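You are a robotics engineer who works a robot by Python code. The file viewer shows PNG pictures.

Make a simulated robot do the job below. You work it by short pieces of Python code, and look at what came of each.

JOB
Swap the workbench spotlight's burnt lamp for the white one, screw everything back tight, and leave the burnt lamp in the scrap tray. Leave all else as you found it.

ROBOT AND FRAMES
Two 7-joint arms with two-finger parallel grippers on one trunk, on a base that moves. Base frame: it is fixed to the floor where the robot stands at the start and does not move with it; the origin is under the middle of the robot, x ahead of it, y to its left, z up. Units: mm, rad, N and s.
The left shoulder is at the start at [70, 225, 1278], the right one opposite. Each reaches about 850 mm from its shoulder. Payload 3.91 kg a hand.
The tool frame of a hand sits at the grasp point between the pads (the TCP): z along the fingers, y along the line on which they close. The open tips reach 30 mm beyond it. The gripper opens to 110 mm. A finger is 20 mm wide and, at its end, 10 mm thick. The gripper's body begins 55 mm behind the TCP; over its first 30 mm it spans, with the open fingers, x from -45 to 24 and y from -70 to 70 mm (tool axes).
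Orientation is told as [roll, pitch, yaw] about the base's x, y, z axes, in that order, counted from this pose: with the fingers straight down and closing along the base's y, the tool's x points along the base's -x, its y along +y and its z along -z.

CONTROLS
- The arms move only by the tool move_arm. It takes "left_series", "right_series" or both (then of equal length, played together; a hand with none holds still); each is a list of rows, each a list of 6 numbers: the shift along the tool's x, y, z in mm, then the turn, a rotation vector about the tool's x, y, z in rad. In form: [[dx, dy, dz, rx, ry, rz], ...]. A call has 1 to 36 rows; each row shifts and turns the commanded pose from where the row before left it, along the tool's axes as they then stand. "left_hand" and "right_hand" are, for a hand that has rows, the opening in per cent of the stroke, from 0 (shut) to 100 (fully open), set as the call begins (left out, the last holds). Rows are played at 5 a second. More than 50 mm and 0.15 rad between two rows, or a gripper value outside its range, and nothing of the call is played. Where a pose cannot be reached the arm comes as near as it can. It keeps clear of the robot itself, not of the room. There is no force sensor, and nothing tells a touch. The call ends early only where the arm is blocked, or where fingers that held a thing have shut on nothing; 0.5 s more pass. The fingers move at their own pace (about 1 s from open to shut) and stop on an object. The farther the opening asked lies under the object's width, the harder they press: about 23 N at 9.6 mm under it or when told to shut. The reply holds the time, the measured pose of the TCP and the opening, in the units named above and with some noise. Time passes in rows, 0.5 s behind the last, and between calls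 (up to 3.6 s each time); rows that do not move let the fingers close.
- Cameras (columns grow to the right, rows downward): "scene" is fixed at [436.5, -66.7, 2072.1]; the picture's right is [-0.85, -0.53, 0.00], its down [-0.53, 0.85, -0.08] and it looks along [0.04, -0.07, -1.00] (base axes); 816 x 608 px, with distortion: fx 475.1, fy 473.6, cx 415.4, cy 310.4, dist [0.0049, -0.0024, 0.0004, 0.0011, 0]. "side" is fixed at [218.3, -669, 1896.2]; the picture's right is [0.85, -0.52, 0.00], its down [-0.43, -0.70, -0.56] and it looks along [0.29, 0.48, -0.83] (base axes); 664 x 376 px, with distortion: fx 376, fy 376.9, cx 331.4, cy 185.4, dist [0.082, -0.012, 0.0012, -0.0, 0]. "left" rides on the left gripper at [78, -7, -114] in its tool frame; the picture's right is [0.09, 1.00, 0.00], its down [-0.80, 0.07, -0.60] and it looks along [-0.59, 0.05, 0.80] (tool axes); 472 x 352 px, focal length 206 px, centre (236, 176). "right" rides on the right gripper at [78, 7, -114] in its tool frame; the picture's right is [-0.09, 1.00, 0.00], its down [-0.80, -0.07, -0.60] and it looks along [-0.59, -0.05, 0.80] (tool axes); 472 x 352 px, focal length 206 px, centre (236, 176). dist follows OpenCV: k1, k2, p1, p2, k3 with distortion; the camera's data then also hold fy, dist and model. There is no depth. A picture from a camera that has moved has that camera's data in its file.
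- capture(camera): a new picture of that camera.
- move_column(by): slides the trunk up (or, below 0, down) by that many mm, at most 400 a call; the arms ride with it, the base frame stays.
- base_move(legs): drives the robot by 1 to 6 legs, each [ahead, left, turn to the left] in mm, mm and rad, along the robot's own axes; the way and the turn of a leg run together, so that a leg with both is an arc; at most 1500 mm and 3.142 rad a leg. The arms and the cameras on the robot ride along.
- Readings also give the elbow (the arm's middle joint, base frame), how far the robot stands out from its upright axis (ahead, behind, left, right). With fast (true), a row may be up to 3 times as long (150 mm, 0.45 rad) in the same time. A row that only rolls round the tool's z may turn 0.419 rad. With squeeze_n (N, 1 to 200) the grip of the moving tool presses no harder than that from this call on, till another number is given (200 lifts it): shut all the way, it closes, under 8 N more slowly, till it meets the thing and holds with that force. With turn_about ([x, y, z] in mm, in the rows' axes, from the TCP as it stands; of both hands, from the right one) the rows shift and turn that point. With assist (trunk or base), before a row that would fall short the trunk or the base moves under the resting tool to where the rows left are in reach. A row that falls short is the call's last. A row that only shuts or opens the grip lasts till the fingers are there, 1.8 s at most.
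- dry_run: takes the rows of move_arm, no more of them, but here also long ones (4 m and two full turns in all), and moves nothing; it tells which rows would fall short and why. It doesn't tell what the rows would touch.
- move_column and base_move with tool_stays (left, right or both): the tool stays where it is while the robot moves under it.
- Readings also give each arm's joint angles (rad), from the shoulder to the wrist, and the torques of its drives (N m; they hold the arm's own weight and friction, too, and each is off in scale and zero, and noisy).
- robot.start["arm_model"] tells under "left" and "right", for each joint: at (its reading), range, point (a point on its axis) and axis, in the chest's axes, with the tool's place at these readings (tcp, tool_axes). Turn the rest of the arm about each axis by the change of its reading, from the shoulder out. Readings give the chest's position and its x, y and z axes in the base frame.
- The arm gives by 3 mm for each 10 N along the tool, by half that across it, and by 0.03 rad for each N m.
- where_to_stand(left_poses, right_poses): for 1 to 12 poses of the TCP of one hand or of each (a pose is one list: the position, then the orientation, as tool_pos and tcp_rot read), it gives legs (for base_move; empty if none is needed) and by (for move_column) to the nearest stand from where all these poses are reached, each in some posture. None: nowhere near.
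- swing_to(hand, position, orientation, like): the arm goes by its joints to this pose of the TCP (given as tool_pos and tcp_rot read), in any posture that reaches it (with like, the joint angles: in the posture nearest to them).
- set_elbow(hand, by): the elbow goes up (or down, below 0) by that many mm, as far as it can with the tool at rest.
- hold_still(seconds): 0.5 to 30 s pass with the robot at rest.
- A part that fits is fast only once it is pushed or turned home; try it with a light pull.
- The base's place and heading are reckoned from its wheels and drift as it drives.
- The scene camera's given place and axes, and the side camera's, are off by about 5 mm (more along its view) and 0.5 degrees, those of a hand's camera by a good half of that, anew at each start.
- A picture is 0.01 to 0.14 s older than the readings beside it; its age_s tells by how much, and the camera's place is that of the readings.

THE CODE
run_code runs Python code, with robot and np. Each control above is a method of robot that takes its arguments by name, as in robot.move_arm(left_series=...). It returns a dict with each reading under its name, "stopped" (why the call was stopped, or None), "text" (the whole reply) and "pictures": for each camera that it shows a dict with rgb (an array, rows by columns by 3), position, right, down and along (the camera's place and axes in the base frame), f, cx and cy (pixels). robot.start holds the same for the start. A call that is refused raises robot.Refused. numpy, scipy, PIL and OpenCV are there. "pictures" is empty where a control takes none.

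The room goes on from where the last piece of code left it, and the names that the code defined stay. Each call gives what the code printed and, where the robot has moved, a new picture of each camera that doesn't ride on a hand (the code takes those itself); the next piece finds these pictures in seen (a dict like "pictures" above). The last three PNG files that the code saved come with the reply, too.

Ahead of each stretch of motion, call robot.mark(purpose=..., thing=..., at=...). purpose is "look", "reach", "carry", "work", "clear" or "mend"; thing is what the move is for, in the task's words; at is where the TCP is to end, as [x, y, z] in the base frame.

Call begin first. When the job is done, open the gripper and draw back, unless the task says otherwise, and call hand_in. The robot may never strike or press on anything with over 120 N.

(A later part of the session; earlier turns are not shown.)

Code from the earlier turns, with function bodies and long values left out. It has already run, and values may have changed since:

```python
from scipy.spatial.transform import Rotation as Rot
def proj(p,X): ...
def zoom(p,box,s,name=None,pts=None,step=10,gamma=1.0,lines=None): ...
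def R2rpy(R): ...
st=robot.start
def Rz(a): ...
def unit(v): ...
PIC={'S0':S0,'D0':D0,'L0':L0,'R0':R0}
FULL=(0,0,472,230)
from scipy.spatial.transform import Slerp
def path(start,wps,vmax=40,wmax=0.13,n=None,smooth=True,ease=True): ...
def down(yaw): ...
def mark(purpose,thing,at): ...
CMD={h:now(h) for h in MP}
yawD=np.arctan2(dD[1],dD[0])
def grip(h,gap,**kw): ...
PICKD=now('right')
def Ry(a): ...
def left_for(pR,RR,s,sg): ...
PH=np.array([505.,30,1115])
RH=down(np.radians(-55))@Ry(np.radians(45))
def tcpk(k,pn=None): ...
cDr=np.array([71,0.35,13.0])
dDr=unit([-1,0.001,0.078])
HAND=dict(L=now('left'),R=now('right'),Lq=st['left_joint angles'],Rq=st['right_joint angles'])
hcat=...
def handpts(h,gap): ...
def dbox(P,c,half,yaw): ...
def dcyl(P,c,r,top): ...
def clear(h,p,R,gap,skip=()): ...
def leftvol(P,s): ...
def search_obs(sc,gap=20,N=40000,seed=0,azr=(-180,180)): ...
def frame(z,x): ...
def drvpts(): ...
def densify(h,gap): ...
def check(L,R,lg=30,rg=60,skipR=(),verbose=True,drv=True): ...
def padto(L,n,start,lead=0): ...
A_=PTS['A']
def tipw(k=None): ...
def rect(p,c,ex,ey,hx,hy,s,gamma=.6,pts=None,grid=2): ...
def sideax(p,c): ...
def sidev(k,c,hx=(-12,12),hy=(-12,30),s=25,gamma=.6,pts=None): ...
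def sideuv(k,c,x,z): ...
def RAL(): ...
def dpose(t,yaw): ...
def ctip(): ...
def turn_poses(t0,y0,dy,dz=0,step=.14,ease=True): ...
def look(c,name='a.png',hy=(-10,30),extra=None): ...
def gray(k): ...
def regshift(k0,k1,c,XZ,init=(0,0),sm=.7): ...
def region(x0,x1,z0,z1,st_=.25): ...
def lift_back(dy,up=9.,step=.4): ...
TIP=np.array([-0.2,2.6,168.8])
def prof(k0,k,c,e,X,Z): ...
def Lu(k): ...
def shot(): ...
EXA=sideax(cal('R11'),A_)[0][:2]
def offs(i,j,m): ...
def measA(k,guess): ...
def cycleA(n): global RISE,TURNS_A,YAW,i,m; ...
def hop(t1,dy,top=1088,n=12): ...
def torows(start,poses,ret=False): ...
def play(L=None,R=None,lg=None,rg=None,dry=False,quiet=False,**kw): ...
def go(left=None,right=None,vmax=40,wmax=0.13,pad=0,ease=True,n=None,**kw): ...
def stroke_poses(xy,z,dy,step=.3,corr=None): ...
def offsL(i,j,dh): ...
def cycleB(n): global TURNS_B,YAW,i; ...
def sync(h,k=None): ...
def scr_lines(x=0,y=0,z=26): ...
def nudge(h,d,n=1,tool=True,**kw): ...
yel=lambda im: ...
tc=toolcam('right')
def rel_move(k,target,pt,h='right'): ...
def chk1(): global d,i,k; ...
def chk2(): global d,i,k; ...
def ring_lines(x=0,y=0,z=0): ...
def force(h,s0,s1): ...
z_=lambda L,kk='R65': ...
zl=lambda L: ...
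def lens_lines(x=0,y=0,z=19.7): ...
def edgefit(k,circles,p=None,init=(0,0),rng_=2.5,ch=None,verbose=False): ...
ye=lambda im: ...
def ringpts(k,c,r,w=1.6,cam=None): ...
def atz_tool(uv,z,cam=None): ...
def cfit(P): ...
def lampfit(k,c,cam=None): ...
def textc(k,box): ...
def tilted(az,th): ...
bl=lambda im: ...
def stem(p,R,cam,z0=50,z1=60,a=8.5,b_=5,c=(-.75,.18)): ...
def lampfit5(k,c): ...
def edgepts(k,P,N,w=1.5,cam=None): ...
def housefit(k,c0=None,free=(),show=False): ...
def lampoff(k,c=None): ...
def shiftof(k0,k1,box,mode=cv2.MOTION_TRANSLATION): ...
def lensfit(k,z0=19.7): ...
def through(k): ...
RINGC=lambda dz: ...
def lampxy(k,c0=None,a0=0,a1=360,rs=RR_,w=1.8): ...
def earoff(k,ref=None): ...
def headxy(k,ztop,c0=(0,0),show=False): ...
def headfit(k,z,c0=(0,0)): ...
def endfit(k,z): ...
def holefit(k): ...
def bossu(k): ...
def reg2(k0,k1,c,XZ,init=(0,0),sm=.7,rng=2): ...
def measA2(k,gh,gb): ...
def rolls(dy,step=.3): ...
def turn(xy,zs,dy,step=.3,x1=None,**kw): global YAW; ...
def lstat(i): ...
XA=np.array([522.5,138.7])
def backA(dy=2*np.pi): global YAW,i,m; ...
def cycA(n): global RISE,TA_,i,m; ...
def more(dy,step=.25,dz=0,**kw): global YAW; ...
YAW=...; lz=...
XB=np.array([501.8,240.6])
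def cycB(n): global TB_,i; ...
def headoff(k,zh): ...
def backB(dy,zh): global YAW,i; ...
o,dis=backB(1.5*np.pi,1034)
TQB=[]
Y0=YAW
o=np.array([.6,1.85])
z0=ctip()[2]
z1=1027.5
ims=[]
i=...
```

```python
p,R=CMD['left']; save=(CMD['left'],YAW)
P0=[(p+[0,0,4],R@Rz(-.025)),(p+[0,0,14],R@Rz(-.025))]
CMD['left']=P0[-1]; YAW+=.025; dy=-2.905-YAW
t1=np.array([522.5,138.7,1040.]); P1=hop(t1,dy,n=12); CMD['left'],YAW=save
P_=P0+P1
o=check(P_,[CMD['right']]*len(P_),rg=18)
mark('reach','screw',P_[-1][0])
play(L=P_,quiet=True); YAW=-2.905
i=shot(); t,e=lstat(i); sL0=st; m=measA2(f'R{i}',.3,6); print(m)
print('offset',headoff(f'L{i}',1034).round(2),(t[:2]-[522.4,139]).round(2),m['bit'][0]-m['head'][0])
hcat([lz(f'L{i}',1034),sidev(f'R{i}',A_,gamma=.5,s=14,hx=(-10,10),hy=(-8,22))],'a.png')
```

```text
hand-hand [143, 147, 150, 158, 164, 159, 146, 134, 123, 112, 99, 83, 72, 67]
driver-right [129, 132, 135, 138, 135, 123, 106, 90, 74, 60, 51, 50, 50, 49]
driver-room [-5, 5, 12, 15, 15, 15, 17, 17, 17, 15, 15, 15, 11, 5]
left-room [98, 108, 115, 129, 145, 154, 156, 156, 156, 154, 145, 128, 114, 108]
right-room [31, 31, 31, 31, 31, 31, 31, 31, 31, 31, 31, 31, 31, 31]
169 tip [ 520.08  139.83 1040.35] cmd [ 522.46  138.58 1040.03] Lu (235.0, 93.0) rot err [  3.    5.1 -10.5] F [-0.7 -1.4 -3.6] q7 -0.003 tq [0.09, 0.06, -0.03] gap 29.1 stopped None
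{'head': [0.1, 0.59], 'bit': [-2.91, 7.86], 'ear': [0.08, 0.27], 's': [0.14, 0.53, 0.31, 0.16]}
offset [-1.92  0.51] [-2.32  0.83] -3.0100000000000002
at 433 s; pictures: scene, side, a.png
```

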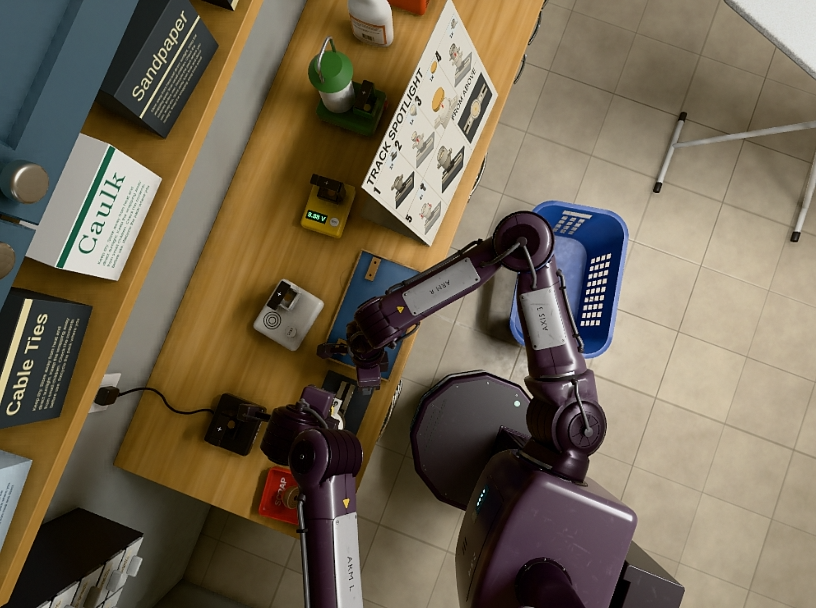

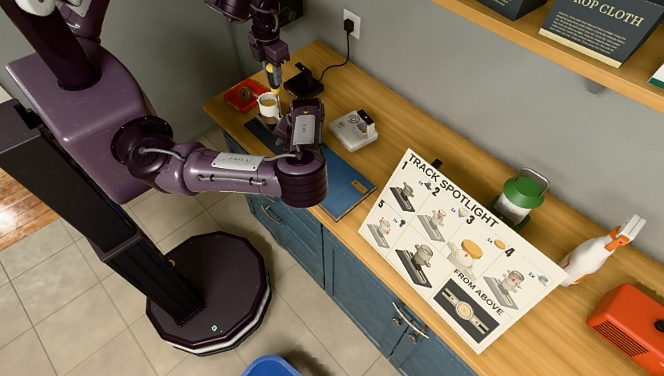

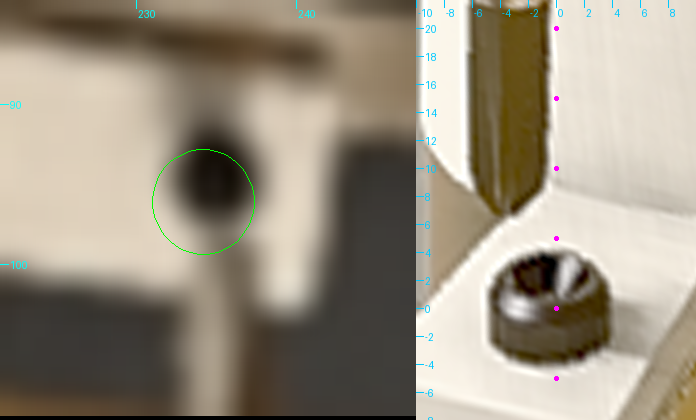

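```python
TIP0=TIP.copy(); TIP=np.array([-1.6,0,168.8]); o=np.array([-3.7,.1])
t0=ctip(); R=down(YAW); x1=t0[:2]-o*.85; print(t0,x1)
mark('work','screw',np.r_[x1,1201])
play(L=[(np.r_[x1,z]-R@TIP,R) for z in (1039.3,1036.5,1033,1030.5)],quiet=True)
i=shot(); t,e=lstat(i); m=measA2(f'R{i}',.3,.3); print(m); ims=[sidev(f'R{i}',A_,gamma=.5,s=14,hx=(-10,10),hy=(-8,22))]
if m['bit'][1]<.5 and abs(m['bit'][0])<.6:
    r=turn(XA,[1026.7],-.17,step=.17,x1=ctip()[:2],quiet=True)
    for dy in (0,-.15):
        if dy: more(dy)
        i=shot(); t,e=lstat(i); m=measA2(f'R{i}',.3,.3); print(YAW,m); ims.append(sidev(f'R{i}',A_,gamma=.5,s=14,hx=(-10,10),hy=(-8,22)))
        if abs(st['left_joint torques'][-1])>.73 or abs(st['left_joint torques'][-1])<.4 or m['bit'][1]>.6: break
hcat(ims,'a.png')
```

```text
[ 520.906  138.208 1040.027] [524.051 138.123]
170 tip [ 523.21  139.07 1035.15] cmd [ 524.03  138.03 1030.53] Lu (233.8, 96.41) rot err [ 2.5  1.6 -9.2] F [-0.9  0.2  9.6] q7 -0.007 tq [0.15, -0.12, 0.0] gap 29.1 stopped None
{'head': [0.19, 0.64], 'bit': [1.52, 2.45], 'ear': [0.18, 0.34], 's': [0.29, 0.53, 0.39, 0.26]}
at 434 s; pictures: scene, side, a.png
```

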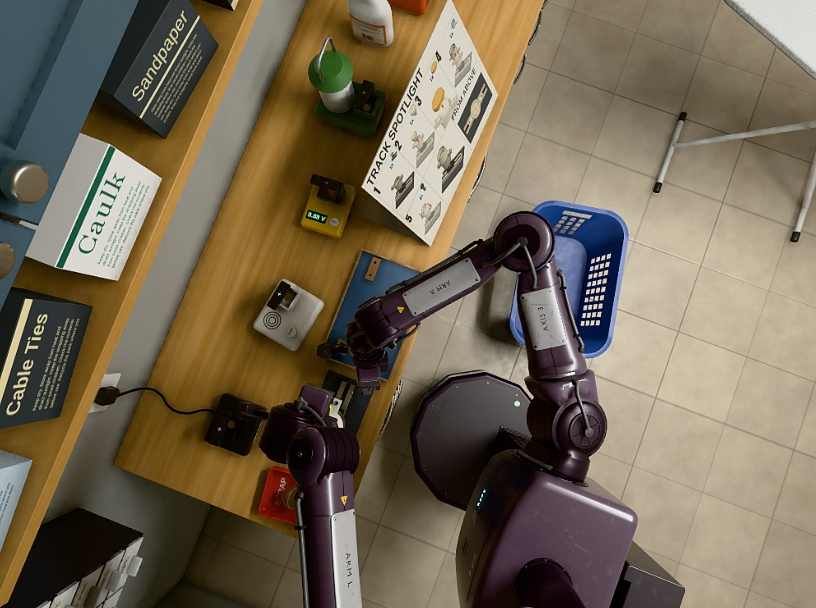

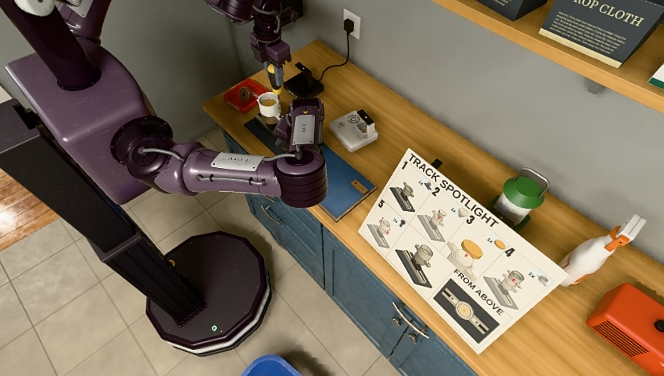

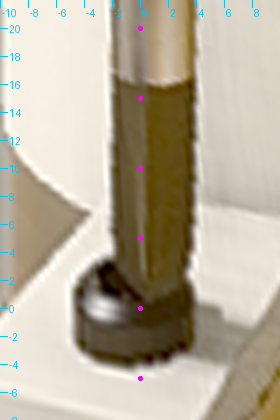

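```python
x1=ctip()[:2]+[-1.6,-.2]
play(L=[(np.r_[x1,z]-R@TIP,R) for z in (1033.2,1032,1030.3)],quiet=True)
i=shot(); t,e=lstat(i); m=measA2(f'R{i}',.3,.3); print(m); ims=[sidev(f'R{i}',A_,gamma=.5,s=14,hx=(-10,10),hy=(-8,22))]
if m['bit'][1]<.6 and abs(m['bit'][0])<.6:
    r=turn(x1,[1026.7],-.17,step=.17,quiet=True)
    for dy in (0,-.15):
        if dy: more(dy)
        i=shot(); t,e=lstat(i); m=measA2(f'R{i}',.3,.3); print(YAW,m); ims.append(sidev(f'R{i}',A_,gamma=.5,s=14,hx=(-10,10),hy=(-8,22)))
        if abs(st['left_joint torques'][-1])>.73 or abs(st['left_joint torques'][-1])<.4 or m['bit'][1]>.6: break
hcat(ims,'a.png')
```

```text
171 tip [ 523.28  139.09 1035.25] cmd [ 522.45  137.75 1030.33] Lu (233.73, 96.48) rot err [ 1.9 -4.9 -7.5] F [ 1.9  0.2 11. ] q7 -0.002 tq [0.05, 0.44, -0.03] gap 29.1 stopped None
{'head': [0.16, 0.63], 'bit': [1.45, 2.44], 'ear': [0.17, 0.27], 's': [0.24, 0.54, 0.38, 0.26]}
at 435 s; pictures: scene, side, a.png
```

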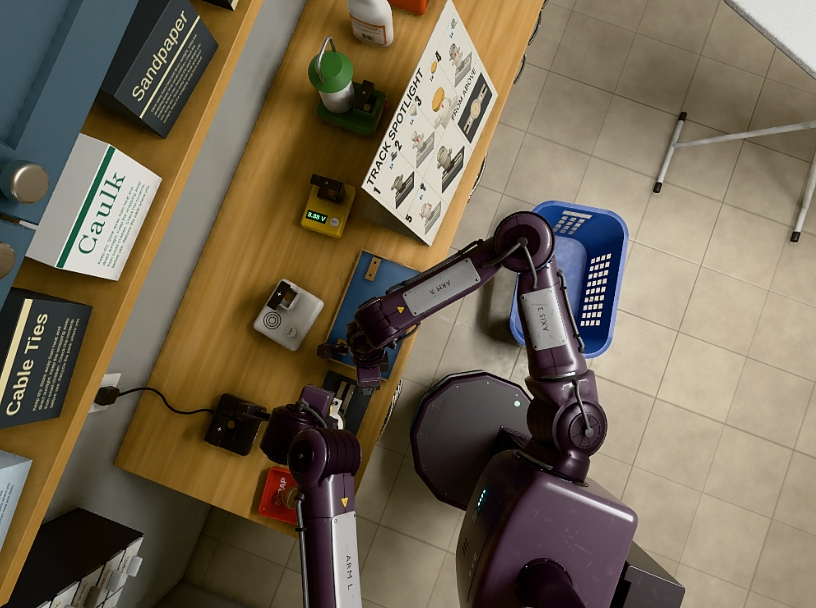

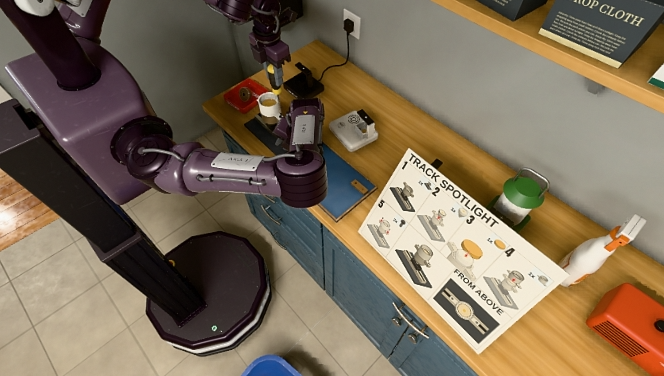

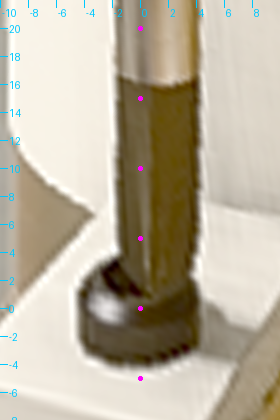

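```python
mark('mend','screw',np.r_[x1,1205])
play(L=[(np.r_[x1,z]-R@TIP,R) for z in (1034.5,1037)],quiet=True)
i=shot(); t,e=lstat(i); m=measA2(f'R{i}',.3,3); print(m)
o=headoff(f'L{i}',1034); print('offset',o.round(2),(t[:2]-[522.2,138.8]).round(2),m['bit'][0]-m['head'][0],o@EXA)
hcat([lz('L171',1034),lz(f'L{i}',1034),sidev(f'R{i}',A_,gamma=.5,s=14,hx=(-10,10),hy=(-8,22))],'a.png')
```

```text
172 tip [ 520.87  138.13 1037.13] cmd [ 522.45  137.76 1037.03] Lu (234.27, 94.31) rot err [ 3.1  5.9 -8.9] F [-0.4 -0.5  0.5] q7 -0.009 tq [0.0, -0.06, -0.02] gap 29.1 stopped None
{'head': [0.15, 0.47], 'bit': [-0.51, 4.75], 'ear': [0.13, 0.11], 's': [0.24, 0.5, 0.34, 0.21]}
offset [-1.34 -0.27] [-1.33 -0.67] -0.66 -1.2515229761897546
at 436 s; pictures: scene, side, a.png
```

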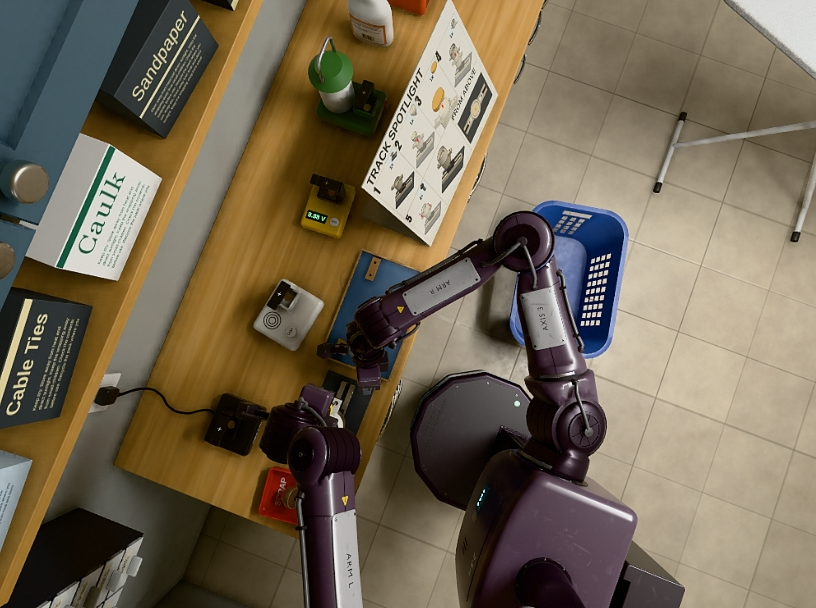

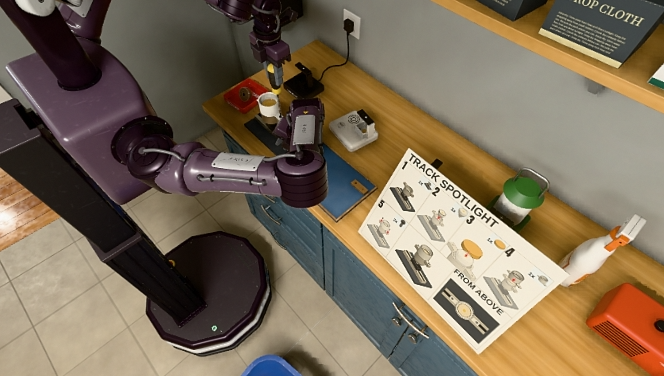

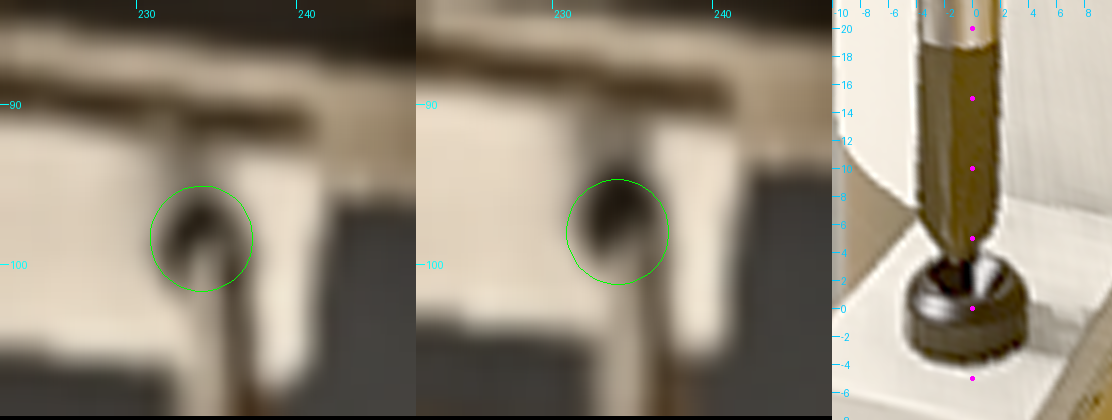

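```python
x1=ctip()[:2]+[0,.6]
mark('work','screw',np.r_[x1,1201])
play(L=[(np.r_[x1,z]-R@TIP,R) for z in (1035.5,1033,1030.8)],quiet=True)
i=shot(); t,e=lstat(i); m=measA2(f'R{i}',.3,.3); print(m); ims=[sidev(f'R{i}',A_,gamma=.5,s=14,hx=(-10,10),hy=(-8,22))]
if m['bit'][1]<.6 and abs(m['bit'][0])<.6:
    r=turn(x1,[1026.7],-.17,step=.17,quiet=True)
    for dy in (0,-.15):
        if dy: more(dy)
        i=shot(); t,e=lstat(i); m=measA2(f'R{i}',.3,.3); print(YAW,m); ims.append(sidev(f'R{i}',A_,gamma=.5,s=14,hx=(-10,10),hy=(-8,22)))
        if abs(st['left_joint torques'][-1])>.73 or abs(st['left_joint torques'][-1])<.4 or m['bit'][1]>.6: break
hcat(ims,'a.png')
```

```text
173 tip [ 519.83  140.37 1033.15] cmd [ 522.43  138.26 1030.83] Lu (235.33, 95.42) rot err [ 3.2  5.8 -7.2] F [-0.6  0.4  5.8] q7 -0.002 tq [0.17, -0.1, 0.0] gap 29.1 stopped None
{'head': [0.11, 0.6], 'bit': [0.17, 0.72], 'ear': [0.15, 0.24], 's': [0.2, 0.56, 0.34, 0.2]}
at 437 s; pictures: scene, side, a.png
```

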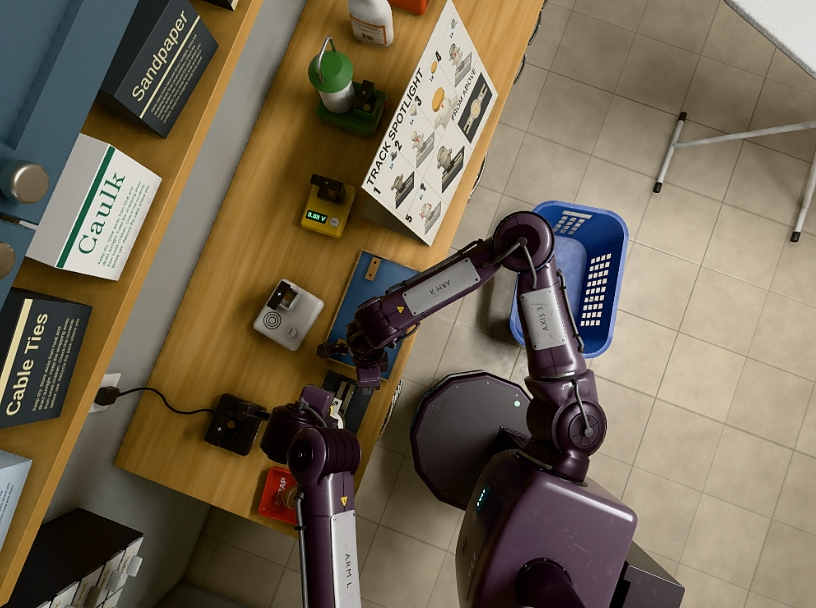

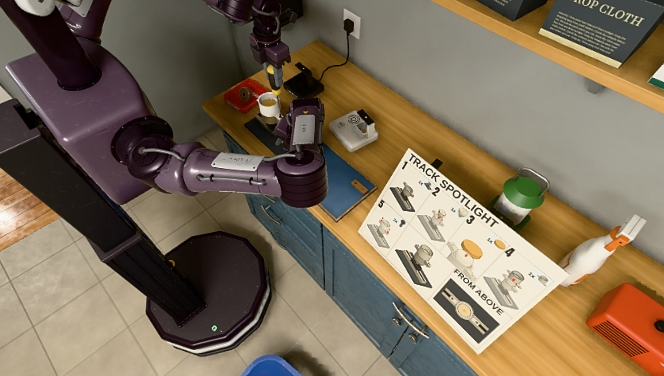

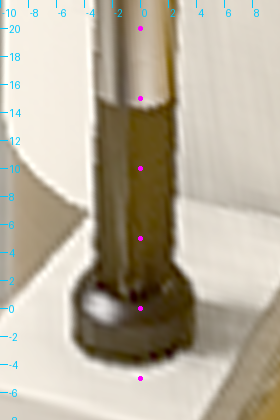

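```python
ims=[]
r=turn(x1,[1028.5,1026.9],-.17,step=.17,quiet=True)
for dy in (0,-.15):
    if dy: more(dy)
    i=shot(); t,e=lstat(i); m=measA2(f'R{i}',.3,.3); print(YAW,m); ims.append(sidev(f'R{i}',A_,gamma=.5,s=14,hx=(-10,10),hy=(-8,22)))
    if abs(st['left_joint torques'][-1])>.73 or abs(st['left_joint torques'][-1])<.4 or m['bit'][1]>.9: break
hcat(ims,'a.png')
print(HAND); print(PICKD,yawD,cDr,dDr,PH,R2rpy(RH))
for j in range(1,12):
    for c in 'RL':
        k=f'{c}{j}'
        if k in PIC:
            p,R=tcpk(k); s=PIC[k]['st']; h=PIC[k]['cam']; print(k,p.round(1),R2rpy(R).round(3),s[h+'_joint angles'],s[h+'_finger_gap'])
```

```text
174 tip [ 522.49  139.57 1032.88] cmd [ 522.39  138.53 1026.93] Lu (233.75, 97.35) rot err [-2.2 -4.5 21.3] F [-1.2  1.7 11.9] q7 -0.113 tq [0.49, -0.14, -0.69] gap 29.2 stopped None
-3.0749999999999997 {'head': [0.13, 0.62], 'bit': [0.15, 0.26], 'ear': [0.07, 0.25], 's': [0.26, 0.53, 0.28, 0.21]}
175 tip [ 522.72  139.45 1032.04] cmd [ 522.39  138.77 1026.93] Lu (234.25, 97.13) rot err [-1.1  0.5 22.9] F [-0.3  1.4 11.9] q7 -0.237 tq [0.41, 0.07, -0.77] gap 29.1 stopped None
-3.2249999999999996 {'head': [0.1, 0.48], 'bit': [0.12, 0.1], 'ear': [0.01, 0.11], 's': [0.25, 0.54, 0.15, 0.21]}
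{'L': (array([ 474.78 ,   73.577, 1149.918]), array([[ 0.815,  0.441,  0.377],
       [ 0.58 , -0.626, -0.521],
       [ 0.006,  0.643, -0.766]])), 'R': (array([ 505.838,   29.92 , 1116.067]), array([[-0.408,  0.817, -0.407],
       [ 0.575,  0.576,  0.581],
       [ 0.709,  0.003, -0.705]])), 'Lq': [1.772, 0.356, -1.484, 2.028, -1.033, -0.14, 0.55], 'Rq': [2.026, 1.068, -2.005, 1.834, -1.114, 0.925, -2.62]}
(array([ 526.095, -100.143,  952.711]), array([[-0.398,  0.918, -0.   ],
       [ 0.918,  0.398,  0.001],
       [ 0.001,  0.   , -1.   ]])) -1.165407225615895 [71.    0.35 13.  ] [-0.997  0.001  0.078] [ 505.   30. 1115.] [ 0.     0.785 -0.96 ]
R1 [ 420.3  202.9 1141.6] [-0.004  0.002  0.195] [2.244, 0.248, -1.815, 1.944, -1.257, 0.579, -3.004] 110.1
L1 [ 349.5  496.3 1184. ] [-0.004  0.002  0.199] [-0.077, 2.243, 0.415, 2.203, -1.346, 0.7, 2.459] 110.1
R2 [ 461.8   63.3 1126.8] [ 0.     0.001 -0.618] [2.407, 0.641, -2.105, 2.161, -1.216, 0.543, -2.457] 110.1
L2 [ 348.5  494.3 1183.6] [-0.002  0.002  0.198] [-0.077, 2.241, 0.412, 2.201, -1.347, 0.698, 2.454] 110.1
R3 [ 524.4 -100.5 1006.3] [ 0.002 -0.001 -1.17 ] [2.208, 1.082, -2.37, 2.021, -1.248, 0.155, -2.496] 60.3
R4 [ 525.9 -100.6  952.9] [ 0.002 -0.002 -1.162] [1.965, 1.091, -2.265, 1.958, -1.189, 0.037, -2.541] 46.7
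R5 [ 526.1 -100.5  953.1] [ 0.001  0.001 -1.162] [1.965, 1.091, -2.265, 1.957, -1.189, 0.04, -2.545] 26.3
R6 [ 504.4   32.  1115.4] [ 0.004  0.788 -0.954] [1.995, 1.072, -1.967, 1.829, -1.136, 0.916, -2.632] 26.3
L6 [ 349.   493.3 1184.5] [-0.002  0.001  0.198] [-0.077, 2.239, 0.412, 2.203, -1.347, 0.696, 2.454] 110.1
R7 [ 505.3   30.2 1116.3] [ 0.006  0.788 -0.952] [2.026, 1.07, -2.005, 1.834, -1.114, 0.925, -2.621] 26.3
L7 [ 439.6  122.  1216.2] [ 0.703 -0.002 -2.53 ] [1.89, 0.543, -1.337, 2.183, -1.127, 0.063, 0.642] 110.1
R8 [ 505.4   30.6 1116.4] [ 0.007  0.789 -0.951] [2.026, 1.07, -2.004, 1.836, -1.112, 0.923, -2.62] 26.3
L8 [ 474.6   74.  1149.6] [ 0.702  0.008 -2.522] [1.77, 0.358, -1.485, 2.032, -1.03, -0.147, 0.55] 48.1
R9 [ 505.8   29.9 1116.1] [ 0.004  0.789 -0.954] [2.026, 1.068, -2.005, 1.834, -1.114, 0.925, -2.62] 26.2
L9 [ 474.8   73.6 1149.9] [ 0.699  0.006 -2.523] [1.772, 0.356, -1.484, 2.028, -1.033, -0.14, 0.55] 29.6
R10 [ 503.9   31.8 1116. ] [ 0.003  0.79  -0.954] [2.023, 1.07, -2.002, 1.84, -1.108, 0.923, -2.613] 60.1
L10 [ 474.9   73.8 1149.5] [ 0.699  0.006 -2.522] [1.772, 0.354, -1.484, 2.028, -1.033, -0.141, 0.552] 29.6
R11 [495.9  72.1 995.1] [-0.564  0.187 -2.484] [1.724, 1.026, -1.95, 1.967, -0.887, 0.396, -1.082] 60.1
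L11 [ 524.2  135.4 1218.9] [ 0.007 -0.001  0.969] [2.571, -0.176, -2.232, 1.415, -0.827, 1.094, -2.264] 29.5
at 438 s; pictures: scene, side, a.png
```

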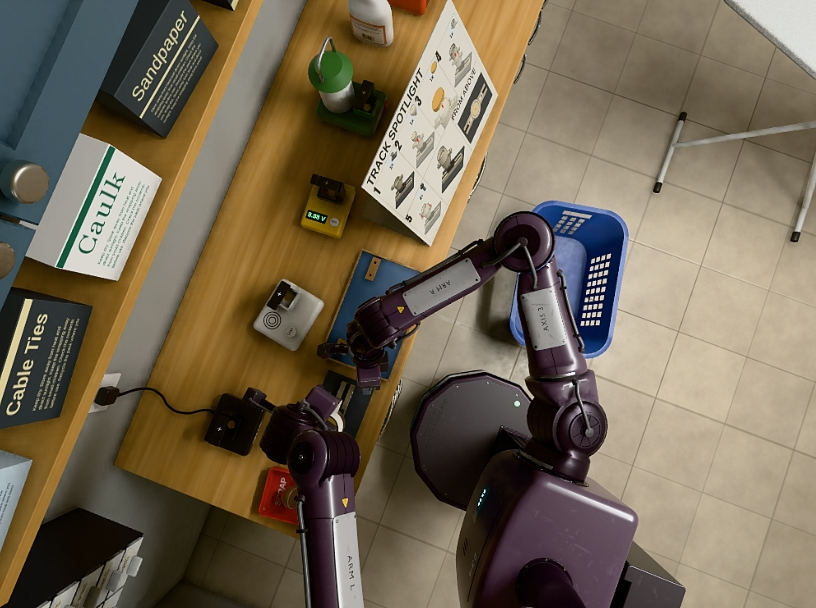

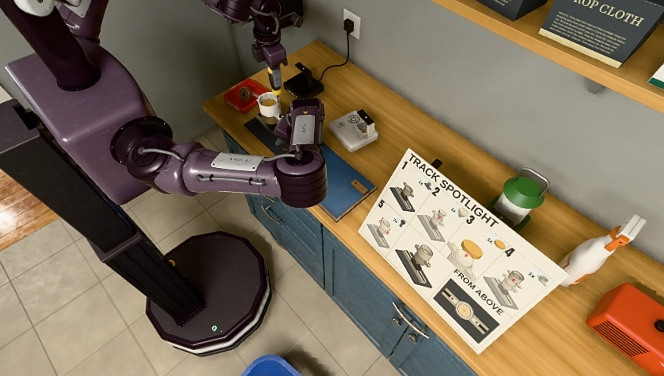

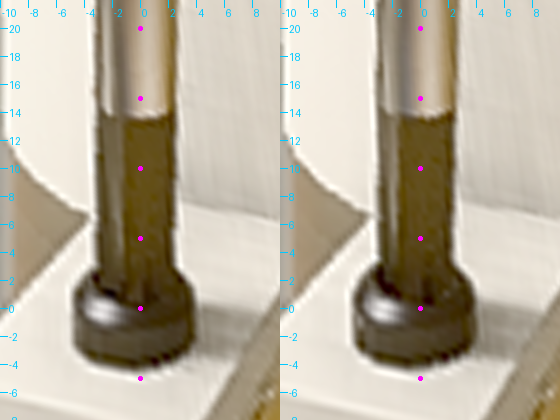

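```python
TIP=np.array([-2.5,0,168.8])
pR,RR=np.array(PH,float),RH; pL,RL=left_for(pR,RR,10,1)
# allow for the driver's small tilt in the left grip
RL=RL@Ry(2.5/160); print(pL,R2rpy(RL), (RR.T@(pL+RL@TIP-pR)).round(1), cDr+178.8*dDr)
pre=(pR-RR[:,2]*70,RR)
p0,R0=CMD['right']; mid=Slerp([0,1],Rot.from_matrix([R0,RR]))
PR=path(CMD['right'],[(np.array([535,0,1075.]),mid(.45).as_matrix()),(pR-RR[:,2]*85,RR)],vmax=22,wmax=.13)
p,R=CMD['left']; R1=R@Rz(-.028); midL=Slerp([0,1],Rot.from_matrix([R1,RL]))
PL=[(p+[0,0,4],R1),(p+[0,0,13],R1)]+path((p+[0,0,13],R1),[(p+[0,-3,30],R1),(np.array([497,112,1212.]),midL(.45).as_matrix()),(pL,RL)],vmax=13,wmax=.075)
n=max(len(PR),len(PL)); PR=padto(PR,n-1,CMD['right']); PR+=path(PR[-1],[(pR-RR[:,2]*30,RR)],vmax=20,n=4); n=len(PR); PL=padto(PL,n,CMD['left']); print(n)
o=check(PL,PR,rg=50)
ok=play(L=PL,R=PR,dry=True)
hcat([zoom(PIC[k],(150,0,320,215),3.4,gamma=.7,step=20) for k in ('R5','R9','R10')],'a.png')
```

```text
[ 474.954   73.537 1148.413] [ 0.708  0.013 -2.52 ] [-107.3    0.7   26.9] [-107.258    0.528   26.904]
22
hand-hand [62, 73, 76, 76, 79, 82, 73, 63, 58, 62, 72, 75, 64, 58, 54, 52, 51, 52, 44, 30, 24, 25]
driver-right [51, 59, 68, 76, 78, 79, 78, 75, 70, 67, 61, 55, 55, 56, 56, 56, 57, 59, 51, 34, 19, 13]
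driver-room [-4, 5, 9, 17, 20, 22, 28, 37, 47, 58, 68, 76, 75, 70, 67, 65, 65, 65, 65, 65, 65, 65]
left-room [99, 108, 112, 120, 122, 119, 116, 113, 112, 110, 105, 99, 94, 90, 87, 86, 87, 86, 83, 83, 83, 83]
right-room [28, 34, 31, 33, 42, 54, 68, 84, 100, 117, 127, 135, 139, 138, 138, 138, 138, 138, 141, 138, 121, 112]
22 every row is in reach
at 438 s; pictures: scene, side, a.png
```

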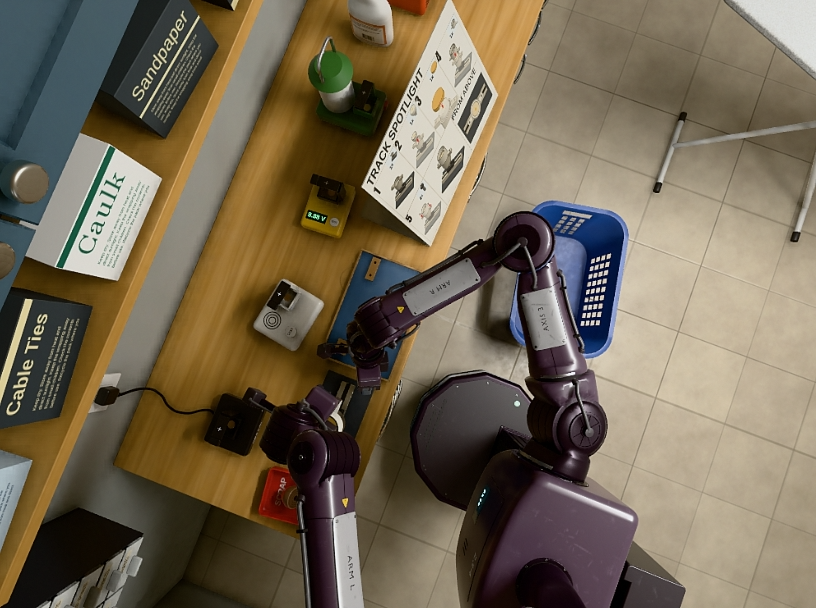

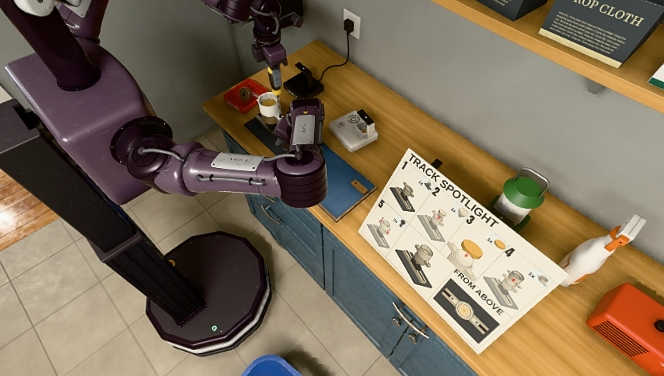

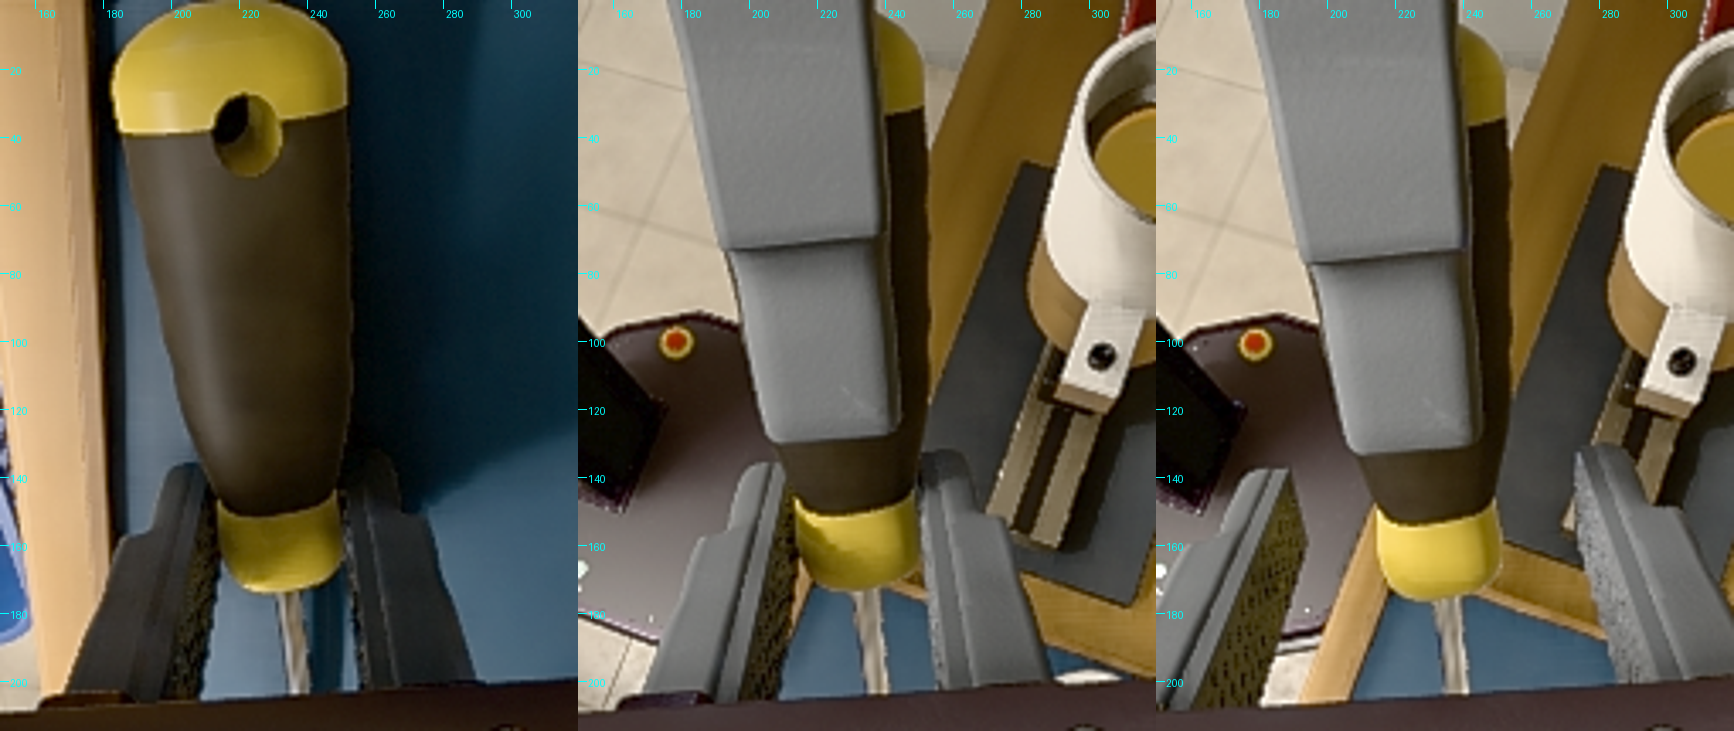

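```python
mark('carry','screwdriver',pL)
play(L=PL,R=PR,rg=50)
i=shot();print(i)
def relD(j):
    pl,Rl=tcpk(f'L{j}'); pr,Rr=tcpk(f'R{j}'); T=TIP if j>160 else TIP0
    c=Rr.T@(pl+Rl@(T*65/168.8)-pr); return c.round(2),(Rr.T@Rl@unit(T)).round(3),(Rr.T@Rl[:,1]).round(3)
for j in (9,10,i): print(j,relD(j))
c=relD(i)[0]
hcat([zoom(PIC['R9'],(150,0,320,215),4,gamma=.7,step=20,pts=proj(tc,relD(9)[0])),zoom(PIC[f'R{i}'],(150,0,320,215),4,gamma=.7,step=20,pts=proj(tc,c))],'a.png')
zoom(PIC[f'L{i}'],FULL,2.5,'b.png',step=50)
```

```text
t 443.2 stopped None chest [57.6, 120.9, 1279.2]
left [474.1, 76.1, 1148.0] [0.702, 0.013, -2.528] gap 29.1 q [2.117, 0.337, -1.822, 2.072, -0.7, -0.026, 0.693] tq [13.93, 2.36, 8.05, -4.38, 1.07, -0.56, -0.01]
right [515.7, 13.4, 1137.1] [0.003, 0.787, -0.955] gap 50.3 q [2.206, 1.037, -2.19, 1.791, -1.093, 1.025, -2.653] tq [14.18, -3.89, 9.03, -1.88, 0.64, 0.77, 0.02]
   left cam-derived [ 473.55   75.62 1148.57] [ 0.702  0.013 -2.526] err [-1.43  2.1   0.16] [ 4.4  3.3 -6.2] mrad
   right cam-derived [ 516.71   12.95 1136.46] [ 0.002  0.787 -0.956] err [-0.42  0.28  0.24] [ 2.6 -0.3  2.4] mrad
176
9 (array([-3.  ,  0.25, 19.56]), array([-0.997,  0.006,  0.083]), array([-0.083,  0.001, -0.997]))
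10 (array([-5.1 ,  1.01, 17.96]), array([-0.997,  0.006,  0.082]), array([-0.082,  0.001, -0.997]))
176 (array([-2.51,  0.49, 50.66]), array([-0.997, -0.005,  0.082]), array([-0.082, -0.006, -0.997]))
at 443 s; pictures: scene, side, a.png, b.png
```

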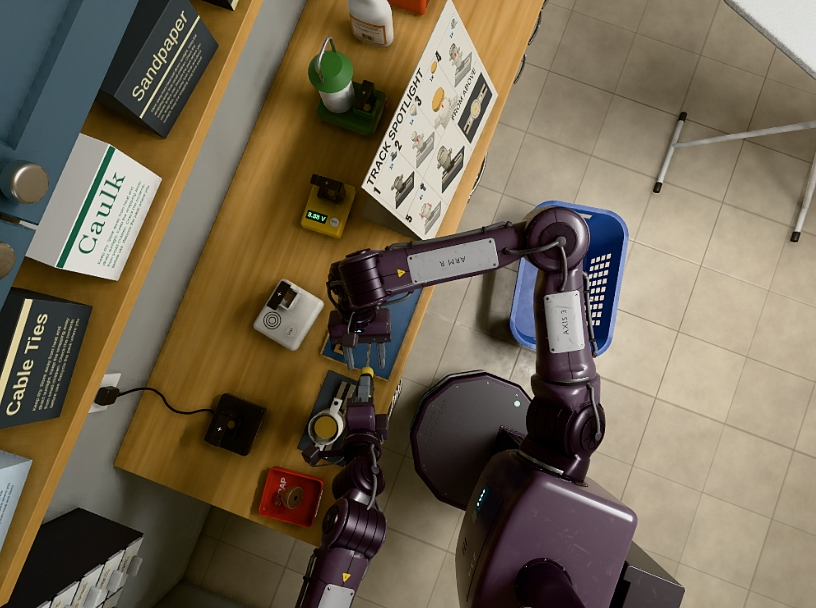

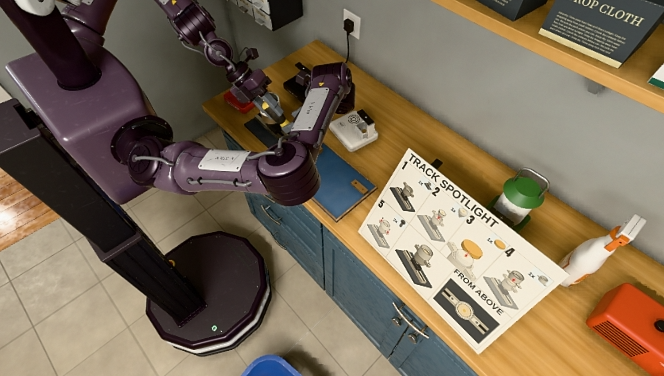

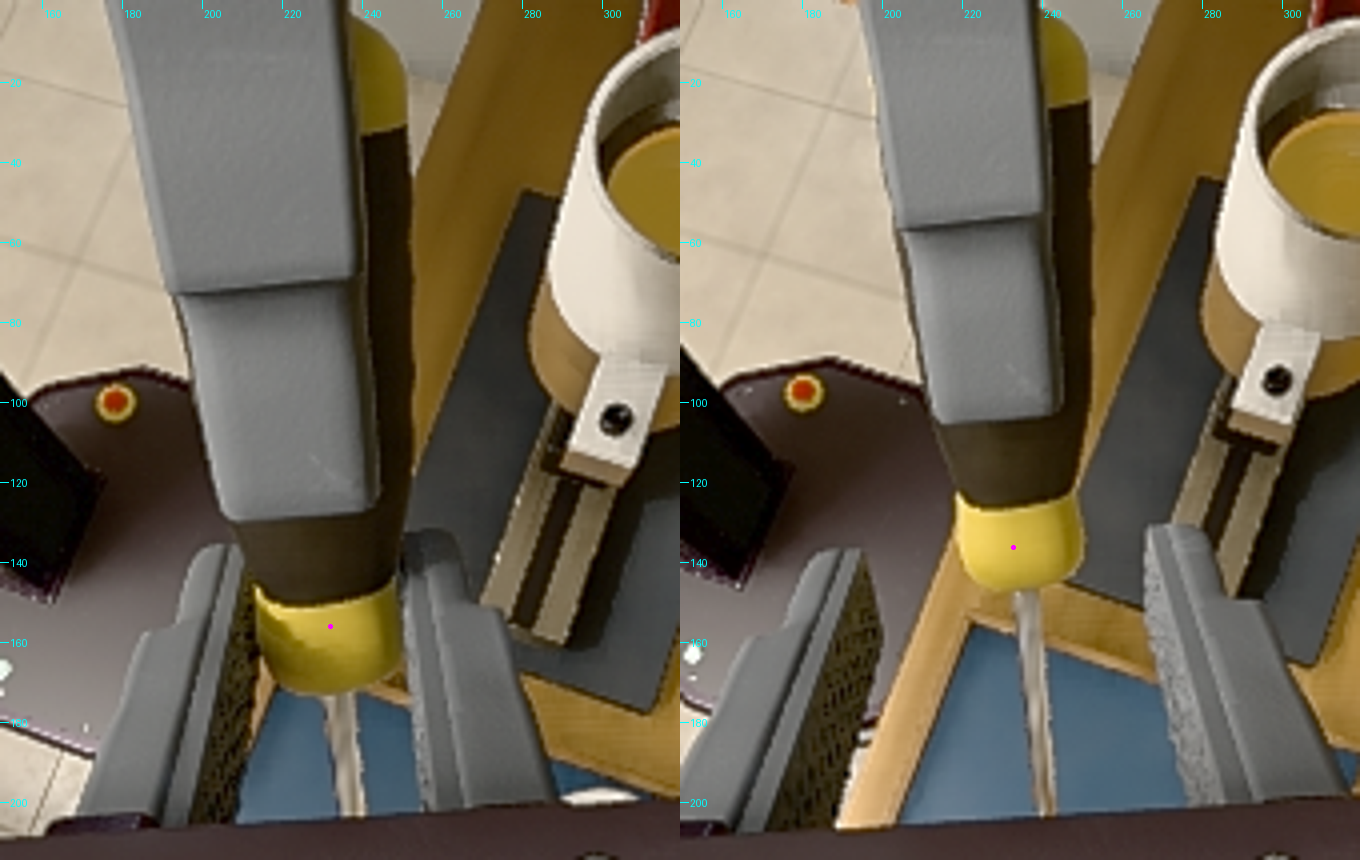

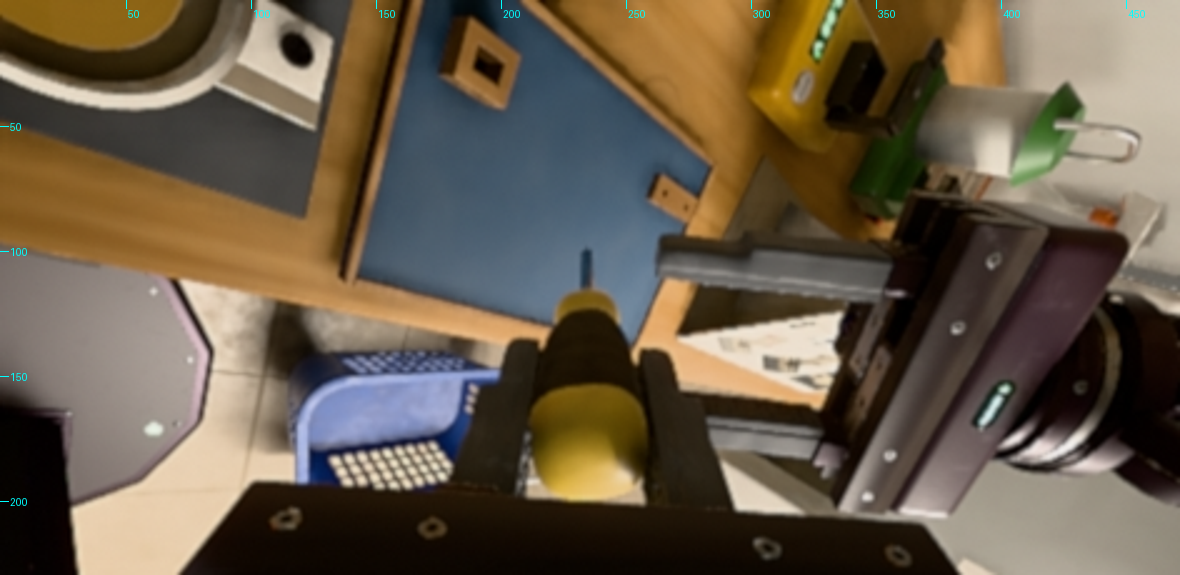

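```python
p,R=CMD['right']; d=R@[.4,1.8,31]
mark('reach','screwdriver',p+d)
play(R=[(p+d*f,R) for f in (.25,.6,.88,1)])
i=shot(); print(i,relD(i))
def collar(k):
    im=PIC[k]['rgb'].astype(float)[138:182,205:260]; m=(im[...,1]>.78*im[...,0])&(im[...,2]<.6*im[...,1])&(im[...,1]>45); V,U=np.nonzero(m); return np.array([U.mean()+205,V.mean()+138]).round(1),int(m.sum())
print([collar(k) for k in ('R5','R9','R10',f'R{i}')])
if np.abs(collar(f'R{i}')[0]-collar('R9')[0]).max()<2.6:
    grip('right',0,squeeze_n=200); i=shot(); print(i,collar(f'R{i}'))
hcat([zoom(PIC[k],(150,0,320,215),3.4,gamma=.7,step=20) for k in ('R9',f'R{i-1}',f'R{i}')],'a.png')
hcat([zoom(PIC[k],(180,70,340,210),5,gamma=.7,step=20) for k in ('L9',f'L{i}')],'b.png')
```

```text
t 444.3 stopped None chest [57.5, 120.9, 1279.2]
right [505.7, 32.3, 1113.6] [0.002, 0.787, -0.955] gap 50.3 q [2.131, 1.045, -2.15, 1.852, -1.007, 0.951, -2.571] tq [14.8, -3.07, 8.37, -1.79, 0.84, 0.7, -0.07]
   right cam-derived [ 505.18   31.96 1113.21] [ 0.002  0.787 -0.955] err [-0.68  0.07 -1.37] [ 2.8 -0.2  2.7] mrad
177 (array([-1.78, -1.07, 18.47]), array([-0.997, -0.005,  0.081]), array([-0.081, -0.007, -0.997]))
[(array([233.4, 165.2]), 319), (array([234.1, 158.7]), 480), (array([231.1, 163.3]), 668), (array([230.9, 158.2]), 664)]
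at 444 s; pictures: scene, side, a.png, b.png
```

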